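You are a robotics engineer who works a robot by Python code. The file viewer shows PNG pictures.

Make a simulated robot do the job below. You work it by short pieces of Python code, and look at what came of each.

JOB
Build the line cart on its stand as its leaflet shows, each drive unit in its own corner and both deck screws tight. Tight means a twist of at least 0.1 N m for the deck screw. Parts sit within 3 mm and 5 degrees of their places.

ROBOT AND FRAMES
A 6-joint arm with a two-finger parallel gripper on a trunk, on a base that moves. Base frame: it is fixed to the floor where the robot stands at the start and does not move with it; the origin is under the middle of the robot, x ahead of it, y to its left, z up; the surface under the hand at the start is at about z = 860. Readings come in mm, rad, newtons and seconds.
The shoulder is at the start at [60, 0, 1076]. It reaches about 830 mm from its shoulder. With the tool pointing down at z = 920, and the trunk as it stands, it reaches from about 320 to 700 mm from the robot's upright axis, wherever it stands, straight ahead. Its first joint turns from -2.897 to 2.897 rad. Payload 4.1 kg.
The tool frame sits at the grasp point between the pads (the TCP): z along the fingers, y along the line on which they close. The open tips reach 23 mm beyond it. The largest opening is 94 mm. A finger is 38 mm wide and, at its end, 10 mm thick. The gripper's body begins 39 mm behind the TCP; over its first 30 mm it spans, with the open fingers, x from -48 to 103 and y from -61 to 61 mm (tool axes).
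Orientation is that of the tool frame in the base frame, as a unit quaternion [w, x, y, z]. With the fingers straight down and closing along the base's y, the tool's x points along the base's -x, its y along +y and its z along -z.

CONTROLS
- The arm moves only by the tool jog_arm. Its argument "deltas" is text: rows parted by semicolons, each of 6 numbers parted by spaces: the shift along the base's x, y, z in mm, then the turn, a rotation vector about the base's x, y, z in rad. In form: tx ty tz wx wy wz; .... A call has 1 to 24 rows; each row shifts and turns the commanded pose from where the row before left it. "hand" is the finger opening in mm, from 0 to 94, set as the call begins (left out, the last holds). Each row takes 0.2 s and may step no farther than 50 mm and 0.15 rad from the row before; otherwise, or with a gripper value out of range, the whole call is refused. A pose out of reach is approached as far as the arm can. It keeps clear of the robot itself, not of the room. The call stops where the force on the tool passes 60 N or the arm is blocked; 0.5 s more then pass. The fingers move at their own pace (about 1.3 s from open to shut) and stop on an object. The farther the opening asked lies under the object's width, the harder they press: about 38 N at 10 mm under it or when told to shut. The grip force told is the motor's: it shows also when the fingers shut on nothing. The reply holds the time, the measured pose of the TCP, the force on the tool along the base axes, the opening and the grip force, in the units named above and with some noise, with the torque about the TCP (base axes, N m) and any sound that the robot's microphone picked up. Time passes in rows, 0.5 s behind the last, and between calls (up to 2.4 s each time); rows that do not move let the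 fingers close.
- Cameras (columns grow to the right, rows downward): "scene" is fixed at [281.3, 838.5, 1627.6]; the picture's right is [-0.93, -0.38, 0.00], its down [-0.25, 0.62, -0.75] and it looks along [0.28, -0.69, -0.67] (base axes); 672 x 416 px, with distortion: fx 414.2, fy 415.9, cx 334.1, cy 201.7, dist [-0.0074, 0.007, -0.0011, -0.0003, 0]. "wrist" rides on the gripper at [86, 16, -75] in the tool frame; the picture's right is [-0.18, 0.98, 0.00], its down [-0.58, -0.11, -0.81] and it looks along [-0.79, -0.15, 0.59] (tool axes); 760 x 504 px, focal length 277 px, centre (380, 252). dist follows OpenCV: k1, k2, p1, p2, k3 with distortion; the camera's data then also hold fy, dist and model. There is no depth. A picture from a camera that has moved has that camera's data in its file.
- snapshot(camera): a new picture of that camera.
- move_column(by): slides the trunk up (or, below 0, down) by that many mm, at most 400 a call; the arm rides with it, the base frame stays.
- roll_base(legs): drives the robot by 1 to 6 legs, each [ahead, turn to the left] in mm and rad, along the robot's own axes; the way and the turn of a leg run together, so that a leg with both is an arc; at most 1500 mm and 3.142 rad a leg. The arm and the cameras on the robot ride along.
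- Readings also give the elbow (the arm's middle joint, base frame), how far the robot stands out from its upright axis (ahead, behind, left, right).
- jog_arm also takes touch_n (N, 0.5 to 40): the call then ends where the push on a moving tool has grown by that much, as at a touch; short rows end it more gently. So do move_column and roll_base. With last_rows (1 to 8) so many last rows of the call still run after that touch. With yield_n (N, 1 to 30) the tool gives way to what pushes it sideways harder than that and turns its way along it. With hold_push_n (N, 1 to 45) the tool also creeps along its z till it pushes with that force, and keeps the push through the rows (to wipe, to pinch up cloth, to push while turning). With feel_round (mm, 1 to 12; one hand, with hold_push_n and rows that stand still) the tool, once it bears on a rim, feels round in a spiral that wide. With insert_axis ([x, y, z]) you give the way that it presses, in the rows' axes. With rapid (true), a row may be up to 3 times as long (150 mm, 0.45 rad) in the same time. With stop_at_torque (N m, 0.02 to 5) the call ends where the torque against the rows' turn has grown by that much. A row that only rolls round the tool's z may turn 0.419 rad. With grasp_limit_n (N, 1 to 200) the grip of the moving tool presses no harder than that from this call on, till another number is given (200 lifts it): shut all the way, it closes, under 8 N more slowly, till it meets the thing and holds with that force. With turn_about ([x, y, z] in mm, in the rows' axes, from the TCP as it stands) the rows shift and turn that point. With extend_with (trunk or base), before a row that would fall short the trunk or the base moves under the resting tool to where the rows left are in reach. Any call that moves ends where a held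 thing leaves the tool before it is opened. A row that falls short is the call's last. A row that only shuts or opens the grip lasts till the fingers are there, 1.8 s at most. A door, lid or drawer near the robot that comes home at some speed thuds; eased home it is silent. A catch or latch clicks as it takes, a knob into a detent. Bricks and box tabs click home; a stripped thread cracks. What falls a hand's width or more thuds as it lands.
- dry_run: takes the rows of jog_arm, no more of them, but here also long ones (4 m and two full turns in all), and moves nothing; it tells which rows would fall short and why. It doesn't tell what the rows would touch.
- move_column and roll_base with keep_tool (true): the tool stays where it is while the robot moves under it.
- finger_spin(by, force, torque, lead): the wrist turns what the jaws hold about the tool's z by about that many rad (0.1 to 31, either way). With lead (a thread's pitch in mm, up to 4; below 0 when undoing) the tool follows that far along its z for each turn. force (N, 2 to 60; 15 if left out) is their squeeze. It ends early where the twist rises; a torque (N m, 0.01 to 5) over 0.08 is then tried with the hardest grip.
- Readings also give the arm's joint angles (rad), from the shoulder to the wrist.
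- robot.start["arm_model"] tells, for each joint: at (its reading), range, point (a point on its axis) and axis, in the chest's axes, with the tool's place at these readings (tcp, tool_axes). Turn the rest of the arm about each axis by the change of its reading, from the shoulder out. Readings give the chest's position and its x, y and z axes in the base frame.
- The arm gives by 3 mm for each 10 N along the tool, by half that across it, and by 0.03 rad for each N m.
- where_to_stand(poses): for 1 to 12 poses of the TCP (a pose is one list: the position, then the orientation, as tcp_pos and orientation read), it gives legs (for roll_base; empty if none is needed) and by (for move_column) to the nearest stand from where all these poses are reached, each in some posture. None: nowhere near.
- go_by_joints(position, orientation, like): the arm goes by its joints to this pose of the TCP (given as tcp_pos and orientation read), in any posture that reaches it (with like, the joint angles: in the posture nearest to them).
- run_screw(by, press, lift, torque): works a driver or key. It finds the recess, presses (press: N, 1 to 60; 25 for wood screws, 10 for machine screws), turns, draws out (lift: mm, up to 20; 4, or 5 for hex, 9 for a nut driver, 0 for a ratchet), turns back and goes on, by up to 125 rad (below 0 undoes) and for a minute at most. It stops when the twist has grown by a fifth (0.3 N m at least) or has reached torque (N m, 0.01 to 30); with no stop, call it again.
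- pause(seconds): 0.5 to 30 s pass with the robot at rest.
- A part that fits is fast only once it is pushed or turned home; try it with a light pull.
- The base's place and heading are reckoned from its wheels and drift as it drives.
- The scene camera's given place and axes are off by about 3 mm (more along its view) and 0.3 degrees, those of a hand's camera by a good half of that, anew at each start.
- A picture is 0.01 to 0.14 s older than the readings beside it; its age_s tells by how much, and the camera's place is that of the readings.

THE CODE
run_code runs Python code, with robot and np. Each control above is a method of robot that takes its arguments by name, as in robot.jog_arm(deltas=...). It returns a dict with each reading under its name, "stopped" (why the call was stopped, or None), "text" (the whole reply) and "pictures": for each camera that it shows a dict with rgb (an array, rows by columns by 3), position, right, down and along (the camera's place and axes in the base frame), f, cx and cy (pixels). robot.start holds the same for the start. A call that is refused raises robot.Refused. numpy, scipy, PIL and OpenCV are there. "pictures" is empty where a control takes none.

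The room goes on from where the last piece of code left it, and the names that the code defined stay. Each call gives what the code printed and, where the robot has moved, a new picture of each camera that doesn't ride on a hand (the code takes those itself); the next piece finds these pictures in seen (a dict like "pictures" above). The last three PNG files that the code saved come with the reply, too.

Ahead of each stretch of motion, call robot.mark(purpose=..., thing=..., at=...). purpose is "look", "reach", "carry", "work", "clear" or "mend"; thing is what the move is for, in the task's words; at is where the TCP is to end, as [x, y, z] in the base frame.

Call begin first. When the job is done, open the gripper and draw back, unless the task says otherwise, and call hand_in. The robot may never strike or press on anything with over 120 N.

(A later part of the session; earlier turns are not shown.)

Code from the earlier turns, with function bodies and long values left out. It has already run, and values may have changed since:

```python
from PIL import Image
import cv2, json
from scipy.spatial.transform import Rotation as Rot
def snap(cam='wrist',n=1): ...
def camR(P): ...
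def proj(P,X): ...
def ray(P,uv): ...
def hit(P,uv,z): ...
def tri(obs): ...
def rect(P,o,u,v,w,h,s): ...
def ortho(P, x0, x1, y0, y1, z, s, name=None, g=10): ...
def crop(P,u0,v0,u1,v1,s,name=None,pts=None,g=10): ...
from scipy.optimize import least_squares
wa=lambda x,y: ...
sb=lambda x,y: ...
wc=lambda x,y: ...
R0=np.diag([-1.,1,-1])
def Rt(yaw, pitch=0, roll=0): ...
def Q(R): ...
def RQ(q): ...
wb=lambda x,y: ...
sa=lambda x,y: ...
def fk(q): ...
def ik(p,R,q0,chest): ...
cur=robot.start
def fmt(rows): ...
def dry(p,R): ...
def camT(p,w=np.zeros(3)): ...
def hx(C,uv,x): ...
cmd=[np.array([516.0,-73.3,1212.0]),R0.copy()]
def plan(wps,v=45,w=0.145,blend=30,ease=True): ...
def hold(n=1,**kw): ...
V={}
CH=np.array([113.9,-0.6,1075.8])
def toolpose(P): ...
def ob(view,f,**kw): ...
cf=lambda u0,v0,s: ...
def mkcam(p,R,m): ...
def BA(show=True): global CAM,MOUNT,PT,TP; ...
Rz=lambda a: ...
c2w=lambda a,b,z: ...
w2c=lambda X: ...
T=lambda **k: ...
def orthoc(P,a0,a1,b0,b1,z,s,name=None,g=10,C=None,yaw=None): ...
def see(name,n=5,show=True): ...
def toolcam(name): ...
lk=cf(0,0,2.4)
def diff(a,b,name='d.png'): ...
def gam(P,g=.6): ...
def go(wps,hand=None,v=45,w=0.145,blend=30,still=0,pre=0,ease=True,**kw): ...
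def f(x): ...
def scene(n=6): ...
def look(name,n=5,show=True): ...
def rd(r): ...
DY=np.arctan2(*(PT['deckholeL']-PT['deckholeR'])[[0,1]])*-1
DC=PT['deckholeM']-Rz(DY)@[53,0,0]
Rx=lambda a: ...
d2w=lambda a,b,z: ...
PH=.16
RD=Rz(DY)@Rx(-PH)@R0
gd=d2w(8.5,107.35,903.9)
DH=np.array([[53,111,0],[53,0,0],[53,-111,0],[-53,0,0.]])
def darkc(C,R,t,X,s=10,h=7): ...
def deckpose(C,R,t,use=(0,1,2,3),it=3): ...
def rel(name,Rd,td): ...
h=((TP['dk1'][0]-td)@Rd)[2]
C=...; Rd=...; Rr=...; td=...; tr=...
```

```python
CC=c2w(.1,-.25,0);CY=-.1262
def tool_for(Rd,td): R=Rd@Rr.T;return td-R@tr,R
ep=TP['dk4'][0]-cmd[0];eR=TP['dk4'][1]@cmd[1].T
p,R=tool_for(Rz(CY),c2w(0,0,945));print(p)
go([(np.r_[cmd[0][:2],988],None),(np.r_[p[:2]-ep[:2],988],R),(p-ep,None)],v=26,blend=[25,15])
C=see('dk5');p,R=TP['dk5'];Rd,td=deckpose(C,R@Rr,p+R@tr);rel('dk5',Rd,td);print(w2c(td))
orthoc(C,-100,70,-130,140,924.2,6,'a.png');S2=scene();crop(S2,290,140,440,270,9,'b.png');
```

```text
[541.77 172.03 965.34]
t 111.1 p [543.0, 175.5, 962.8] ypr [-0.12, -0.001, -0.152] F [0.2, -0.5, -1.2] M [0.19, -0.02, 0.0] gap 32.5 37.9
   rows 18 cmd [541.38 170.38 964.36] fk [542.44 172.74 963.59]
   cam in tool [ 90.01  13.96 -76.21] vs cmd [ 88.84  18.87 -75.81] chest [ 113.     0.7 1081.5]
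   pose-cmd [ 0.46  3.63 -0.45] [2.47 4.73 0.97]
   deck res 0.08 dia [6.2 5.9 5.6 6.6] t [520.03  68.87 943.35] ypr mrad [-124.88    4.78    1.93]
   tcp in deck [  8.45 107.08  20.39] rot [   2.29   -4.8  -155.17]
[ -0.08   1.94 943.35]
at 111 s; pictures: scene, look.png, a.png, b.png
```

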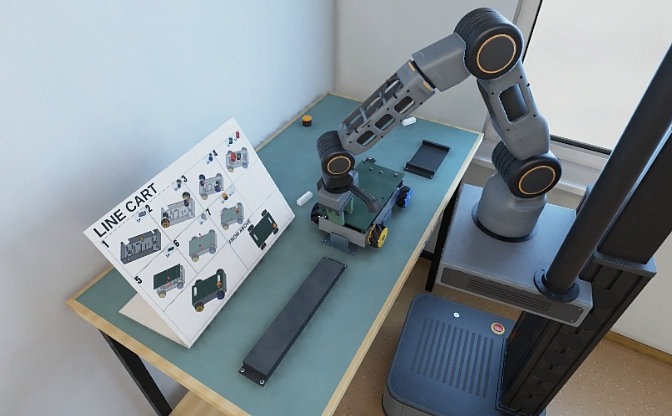

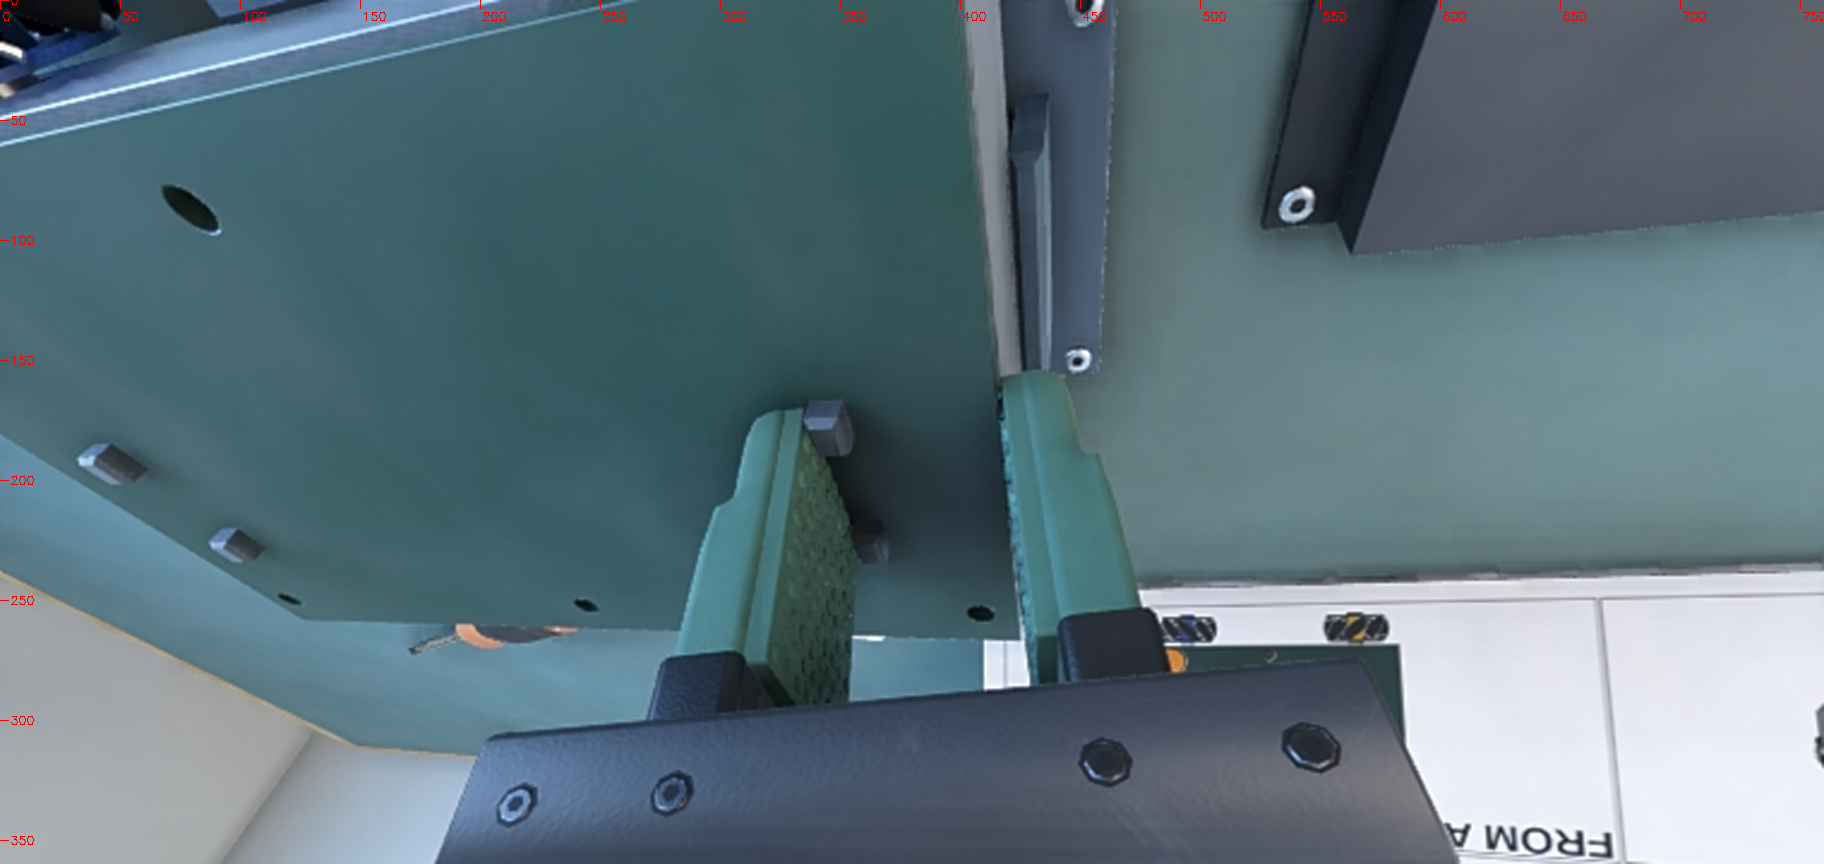

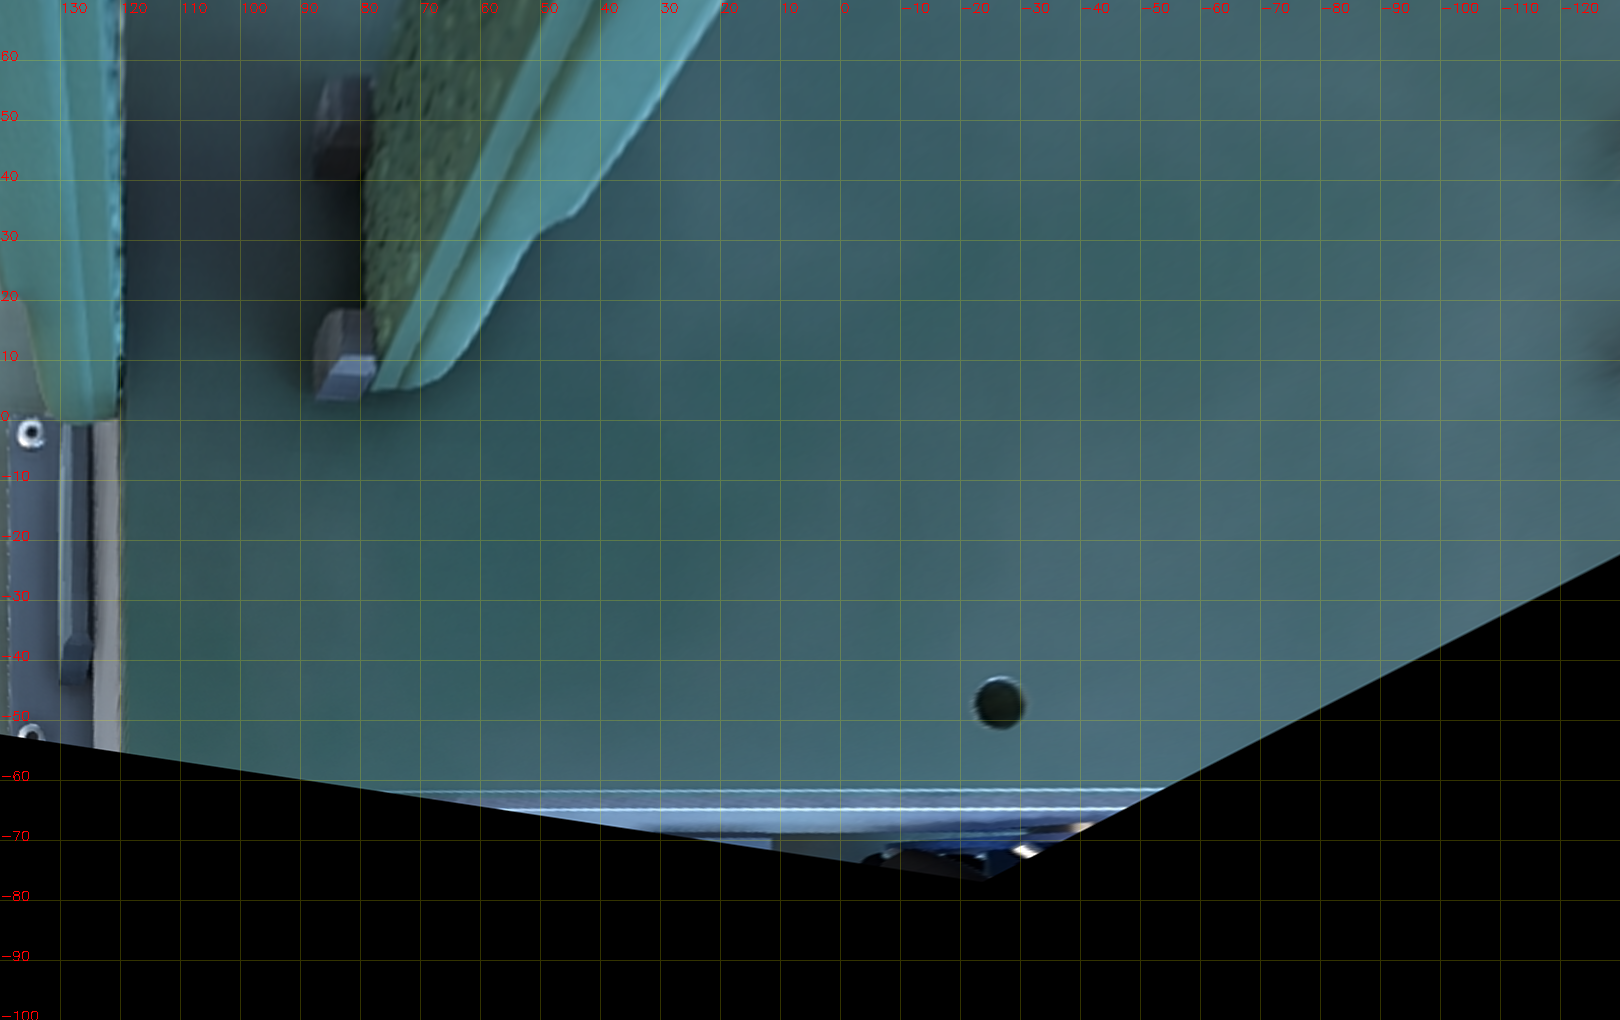

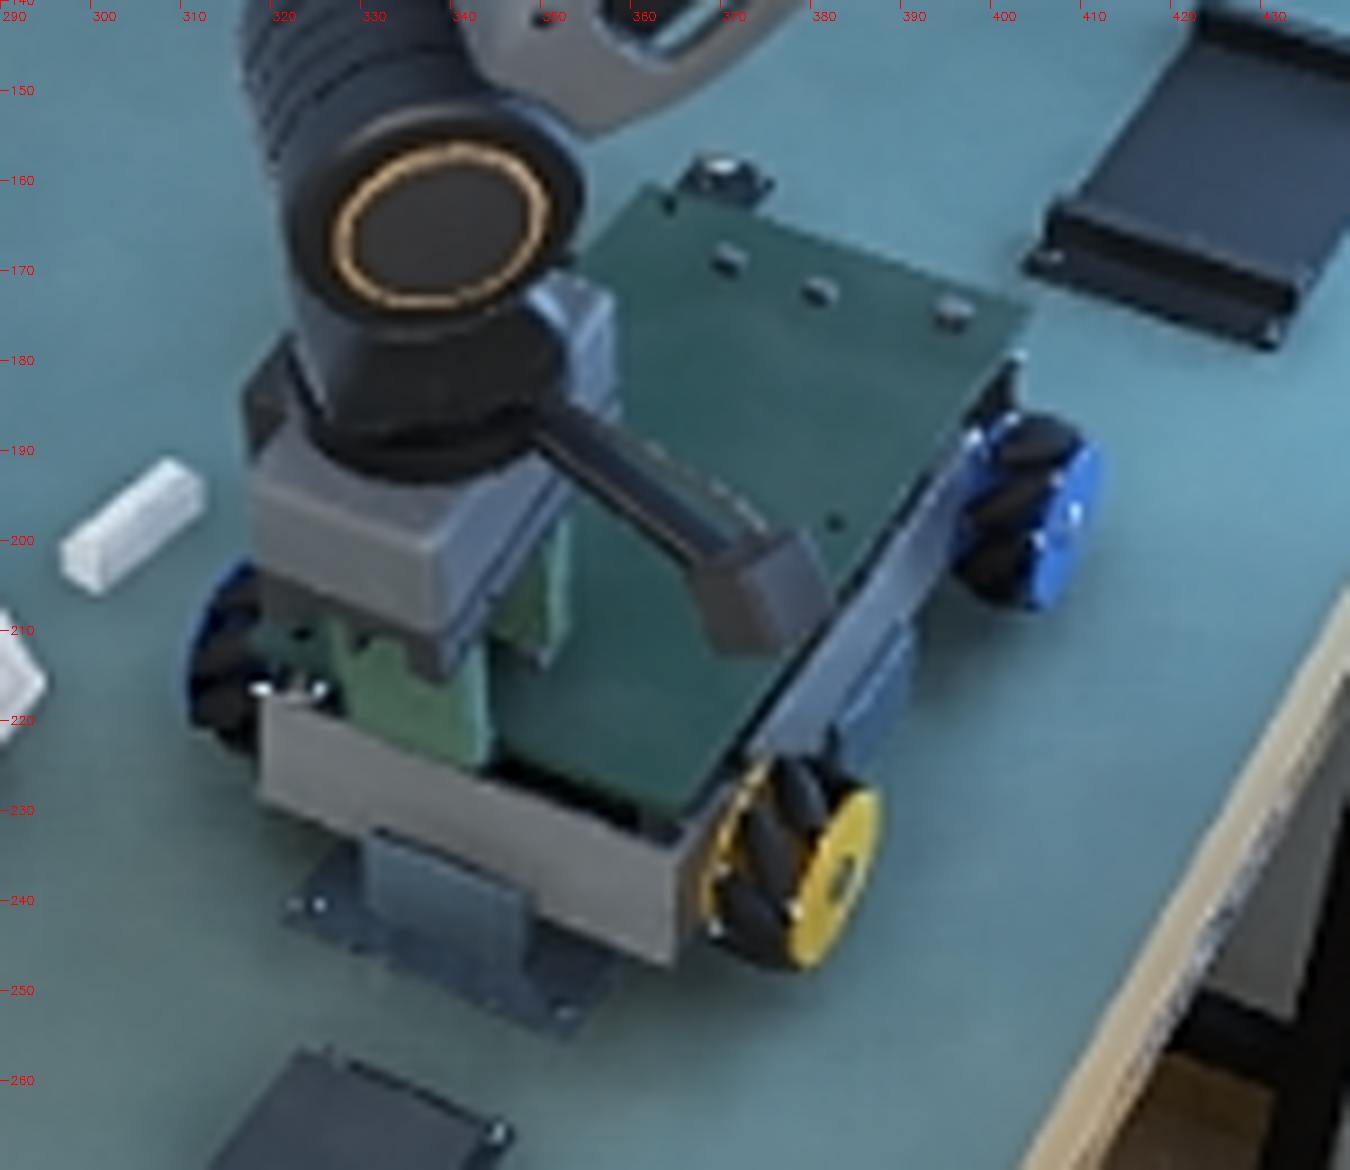

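```python
print(w2c(hit(C,lk(1297,205),PT['rs1'][2]))-w2c(PT['rs1']),w2c(hit(C,lk(1353,255),PT['rk1'][2]))-w2c(PT['rk1']))
p0=cmd[0]+Rz(CY)@[-.1,-1.8,0];R=Rot.from_rotvec([-.001,-.003,-.001]).as_matrix()@cmd[1]
go([(p0+[0,0,-2],R),(p0+[0,0,-16.5],None)],v=2,blend=1,touch_n=4,ease=False)
C=see('dk6');p,R=TP['dk6'];Rd,td=deckpose(C,R@Rr,p+R@tr,it=1);rel('dk6',Rd,td);print(w2c(td),w2c(p+R@tr))
S2=scene();crop(S2,290,140,440,270,9,'b.png');
```

```text
[-0.59  0.52  0.  ] [-0.45  0.65  0.  ]
t 113.4 p [542.0, 173.2, 951.9] ypr [-0.122, -0.003, -0.154] F [-1.3, 0.5, -1.3] M [0.2, -0.02, 0.02] gap 32.5 37.8
   >> stopped in row 9: the force on the tool changed by as much as was asked; the commanded pose now lies on the row's line, as far along as the tool got
   rows 9 cmd [541.05 168.61 951.66] fk [542.38 170.65 951.43]
   cam in tool [ 88.08  15.58 -73.77] vs cmd [ 87.44  19.78 -75.13] chest [ 113.     0.6 1081.4]
   pose-cmd [0.85 3.53 0.1 ] [0.91 3.79 1.38]
   deck res 1.49 dia [3.1 5.9 4.9 6.5] t [520.37  65.   930.67] ypr mrad [-119.38  -12.94    2.09]
   tcp in deck [  8.9  108.98  20.75] rot [  -3.81    8.68 -157.44]
[  0.74  -1.86 930.67] [  0.15   0.12 931.45]
at 113 s; pictures: scene, look.png, b.png
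```

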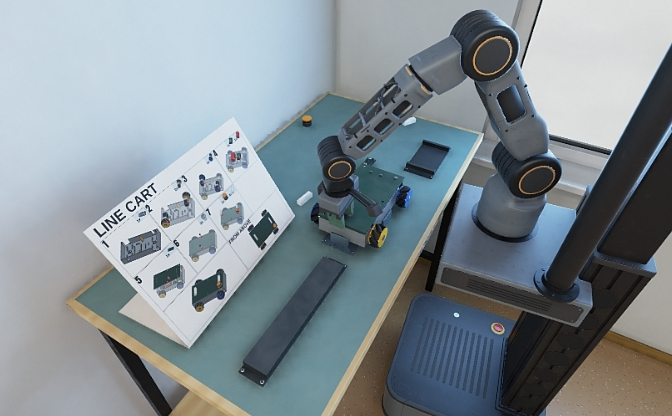

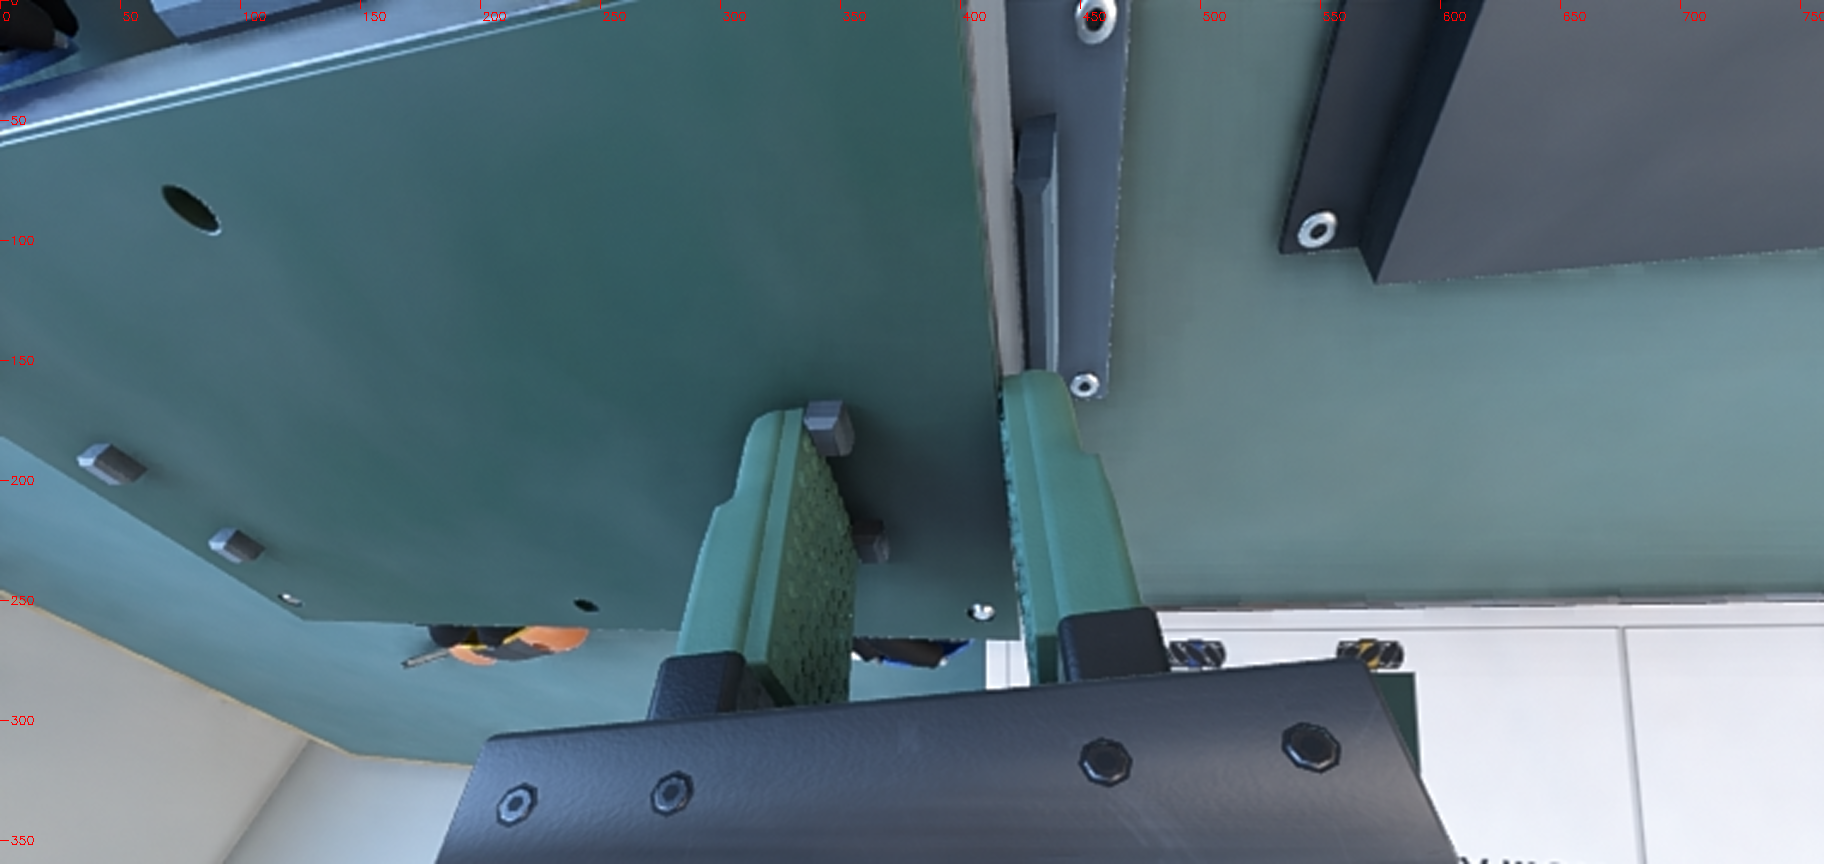

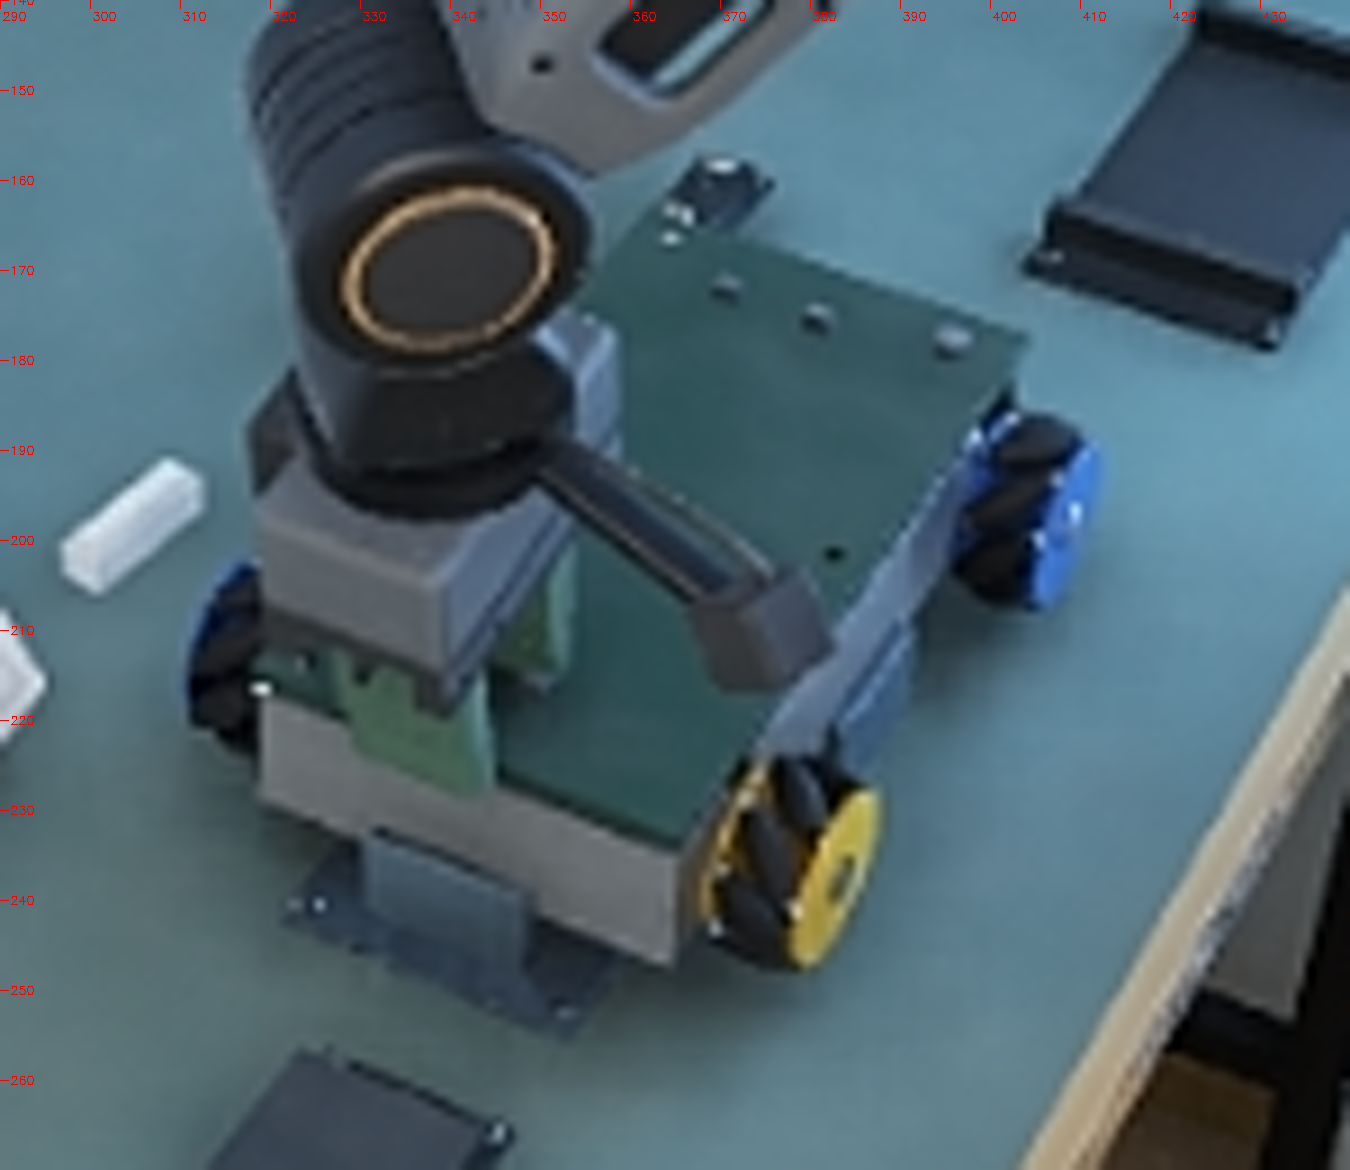

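```python
go([(cmd[0]+[0,0,-4.5],None)],v=1.6,ease=False,still=2)
C=see('dk7');p,R=TP['dk7'];print(w2c(p+R@tr));diff('dk6','dk7')
```

```text
t 114.4 p [541.7, 173.2, 950.0] ypr [-0.122, -0.003, -0.154] F [-1.1, 1.7, 1.9] M [0.22, 0.02, -0.05] gap 32.5 37.9
   >> mean force: [-1.26, 2.01, 0.57]
   rows 5 cmd [541.05 168.61 947.16] fk [542.9  170.88 948.54]
   cam in tool [ 87.03  15.35 -72.82] vs cmd [ 86.67  19.12 -76.74] chest [ 112.7    0.8 1081.5]
   pose-cmd [1.12 3.44 2.03] [1.58 5.23 1.03]
[  0.36   0.08 928.83]
at 114 s; pictures: scene, look.png, d.png
```

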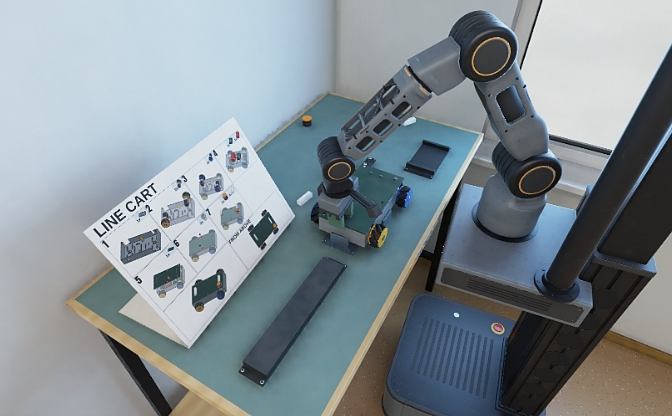

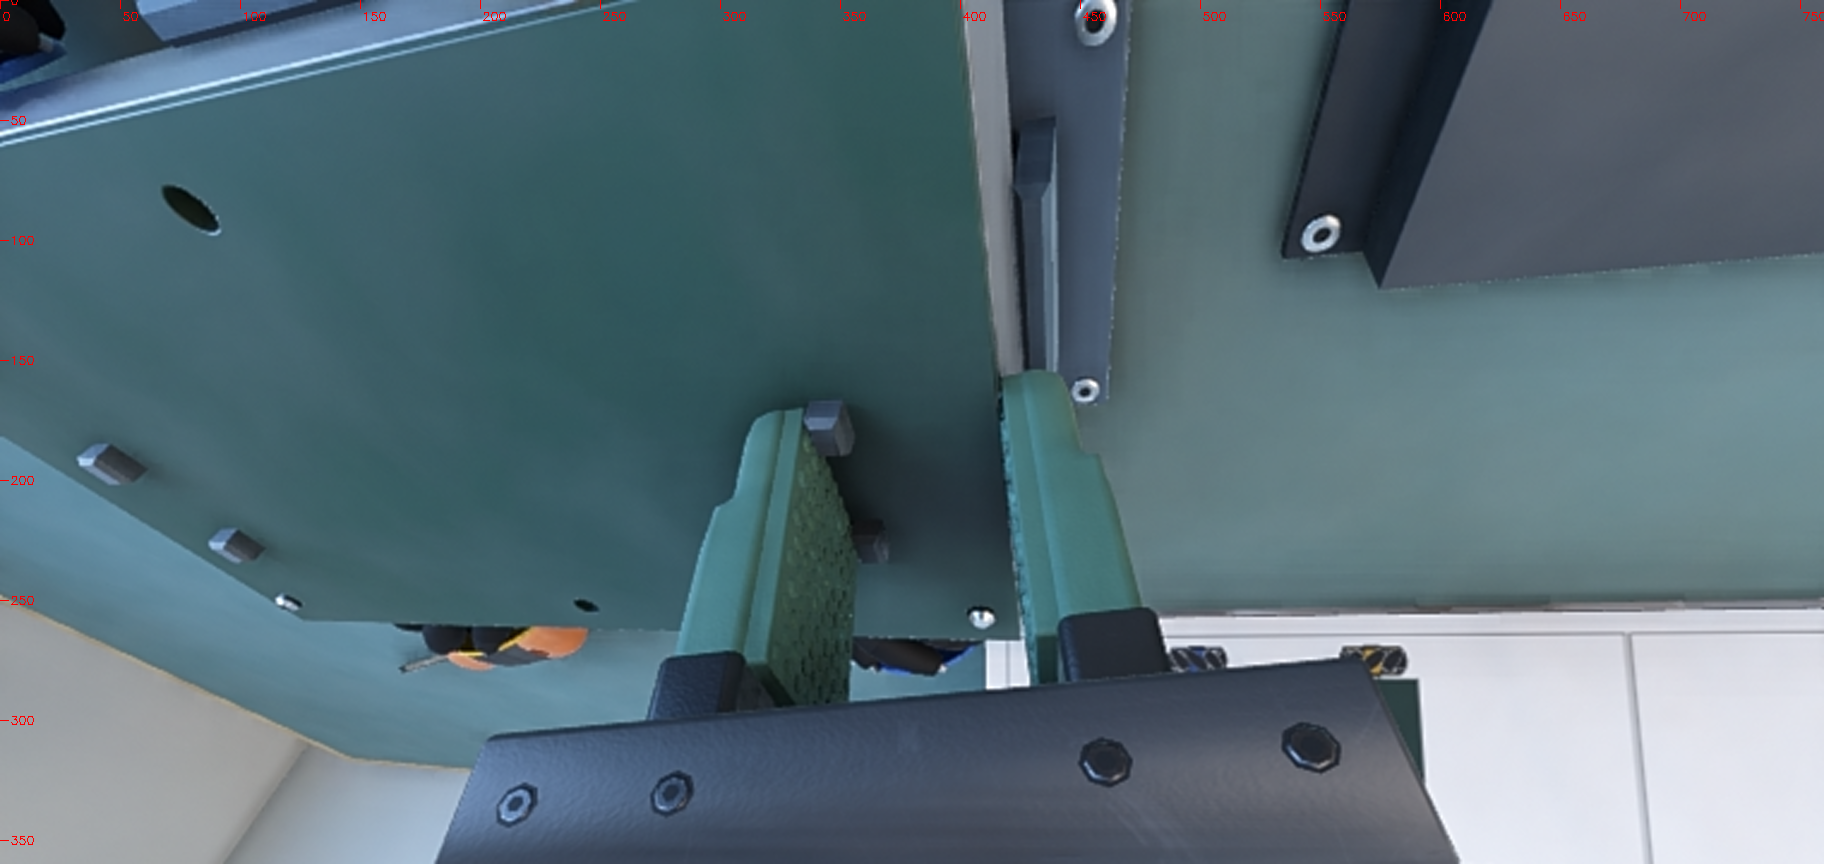

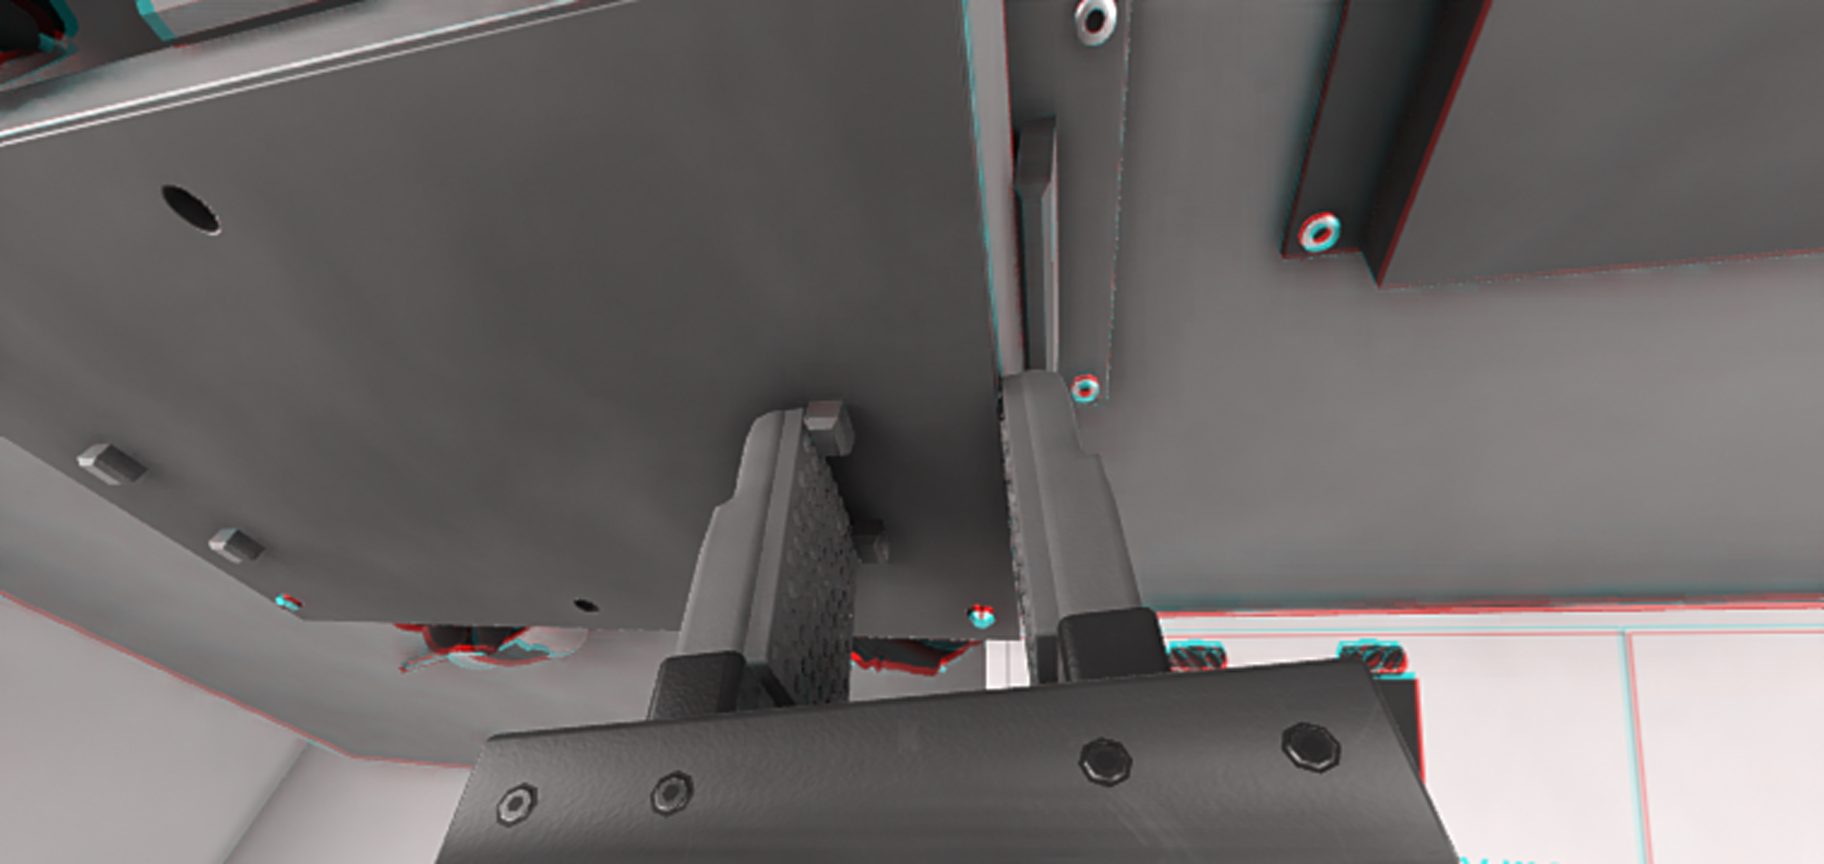

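```python
robot.mark(purpose='clear',thing='deck',at=[541,168,985])
go([(cmd[0]+[0,0,1],None)],hand=42,still=1)
robot.mark(purpose='reach',thing='deck screw',at=[580.7,-125.3,898])
go([(cmd[0]+[0,3,32],None),(c2w(-5,0,1000),Rt(CY))],v=28,blend=18)
C=see('dk8');orthoc(C,-100,100,-130,130,928.3,6,'a.png')
Image.fromarray(np.hstack([crop(V['f2'],180,220,300,285,8),crop(V['f1'],210,150,330,215,8)])).save('b.png')
```

```text
t 115.1 p [541.6, 169.8, 948.8] ypr [-0.124, -0.004, -0.154] F [0.0, 0.3, 0.3] M [-0.02, 0.02, -0.02] gap 42.3 0.1
   rows 2 cmd [541.05 168.61 948.16] fk [542.41 169.79 948.49]
t 116.8 p [515.0, 69.6, 1002.2] ypr [-0.12, 0.002, 0.002] F [0.0, -0.1, -0.3] M [0.04, 0.0, 0.0] gap 42.3 0.0
   rows 6 cmd [ 514.91   67.57 1000.  ] fk [ 515.79   68.09 1000.06]
   cam in tool [ 87.3   15.31 -73.99] vs cmd [ 87.4   16.66 -76.4 ] chest [ 112.9    0.6 1081.4]
   pose-cmd [0.35 1.2  1.5 ] [0.88 2.7  5.31]
at 117 s; pictures: scene, look.png, a.png, b.png
```

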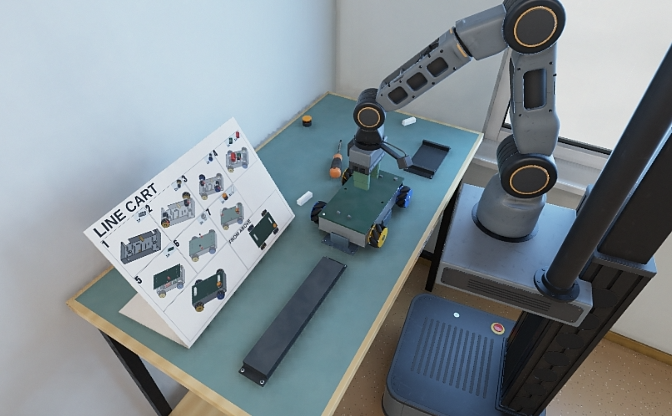

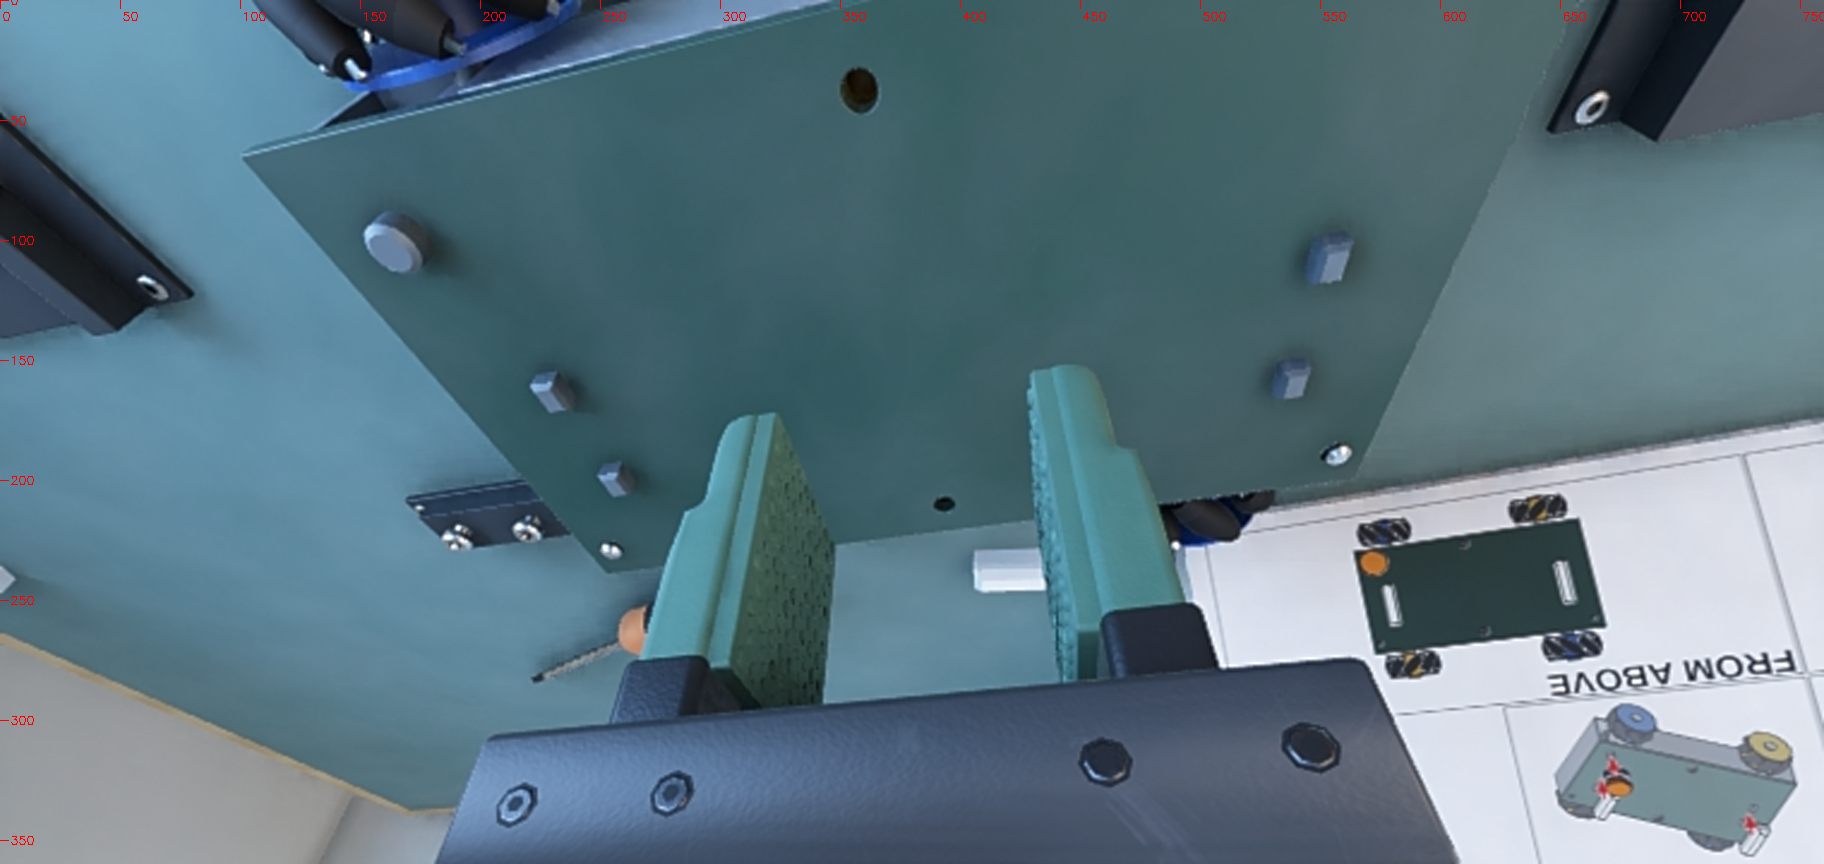

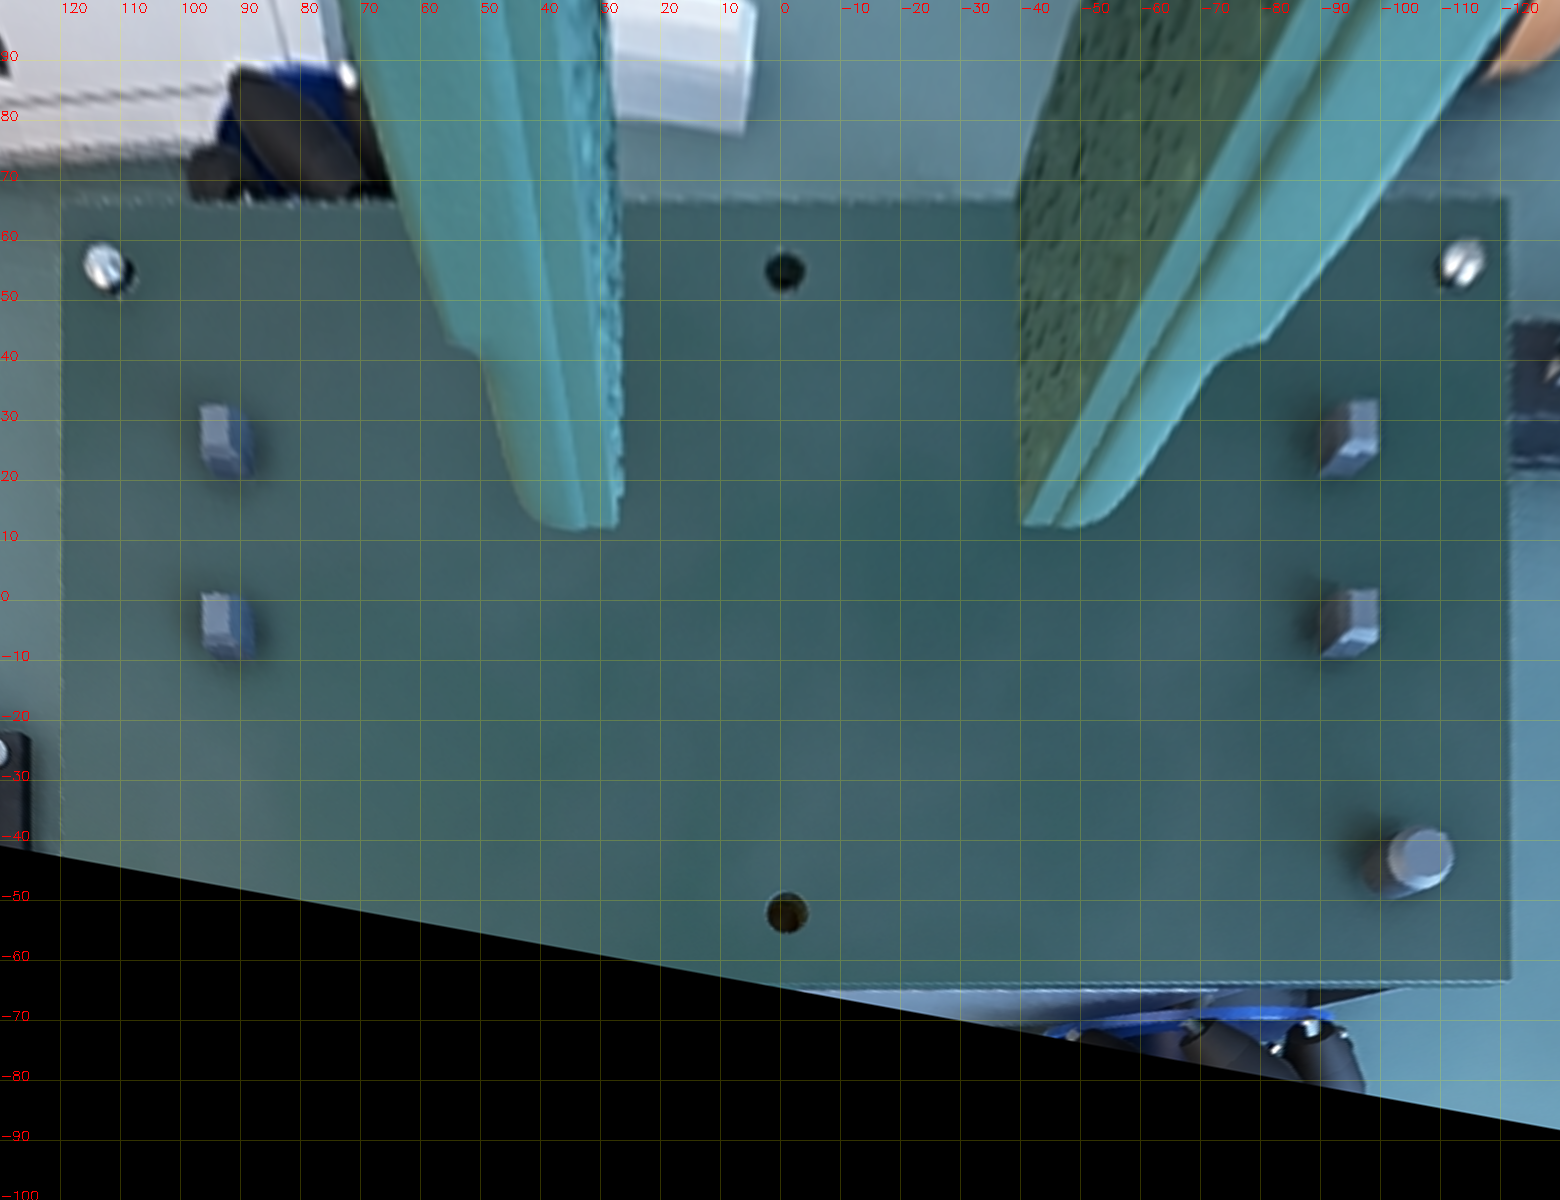

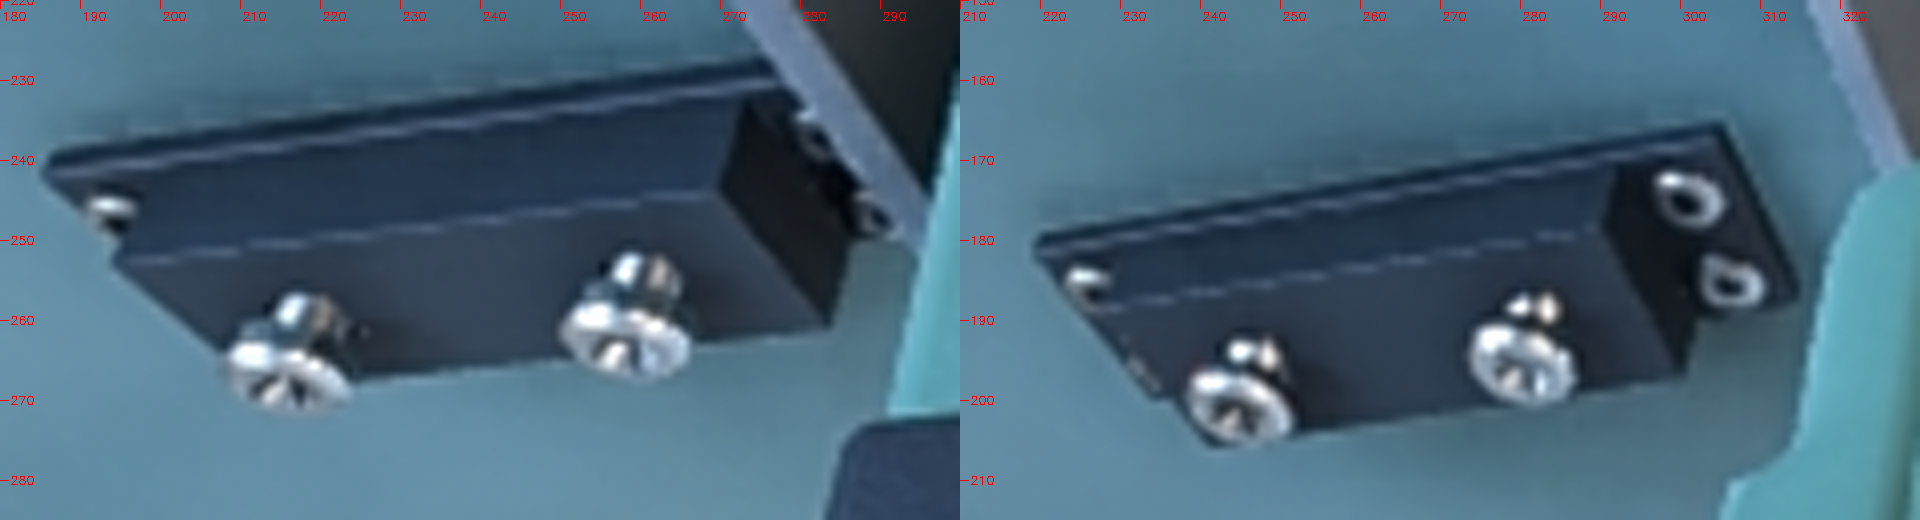

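```python
sL=np.r_[PT['screwL'][:2],0];sR=np.r_[PT['screwR'][:2],0]
go([(sL+[-2,-1.3,985],None),(sL+[-.5,-1.3,922],None)],hand=24,v=35,blend=30)
C=see('s1');print(TP['s1'][0]);crop(C,290,130,450,230,11,'a.png');orthoc(C,-25,25,-55,25,881,14,'b.png',C=sL,g=5);
```

```text
t 119.0 p [582.3, -123.9, 922.5] ypr [-0.12, 0.002, 0.002] F [0.0, 0.7, 0.5] M [0.0, 0.03, 0.0] gap 24.6 0.0
   rows 9 cmd [ 580.81 -126.79  922.  ] fk [ 581.97 -124.94  922.47]
   cam in tool [ 87.67  15.87 -74.48] vs cmd [ 86.5   18.25 -75.2 ] chest [ 112.9    0.5 1081.5]
   pose-cmd [1.27 2.42 0.67] [1.77 2.69 4.55]
[ 582.08 -124.38  922.67]
at 119 s; pictures: scene, look.png, a.png, b.png
```

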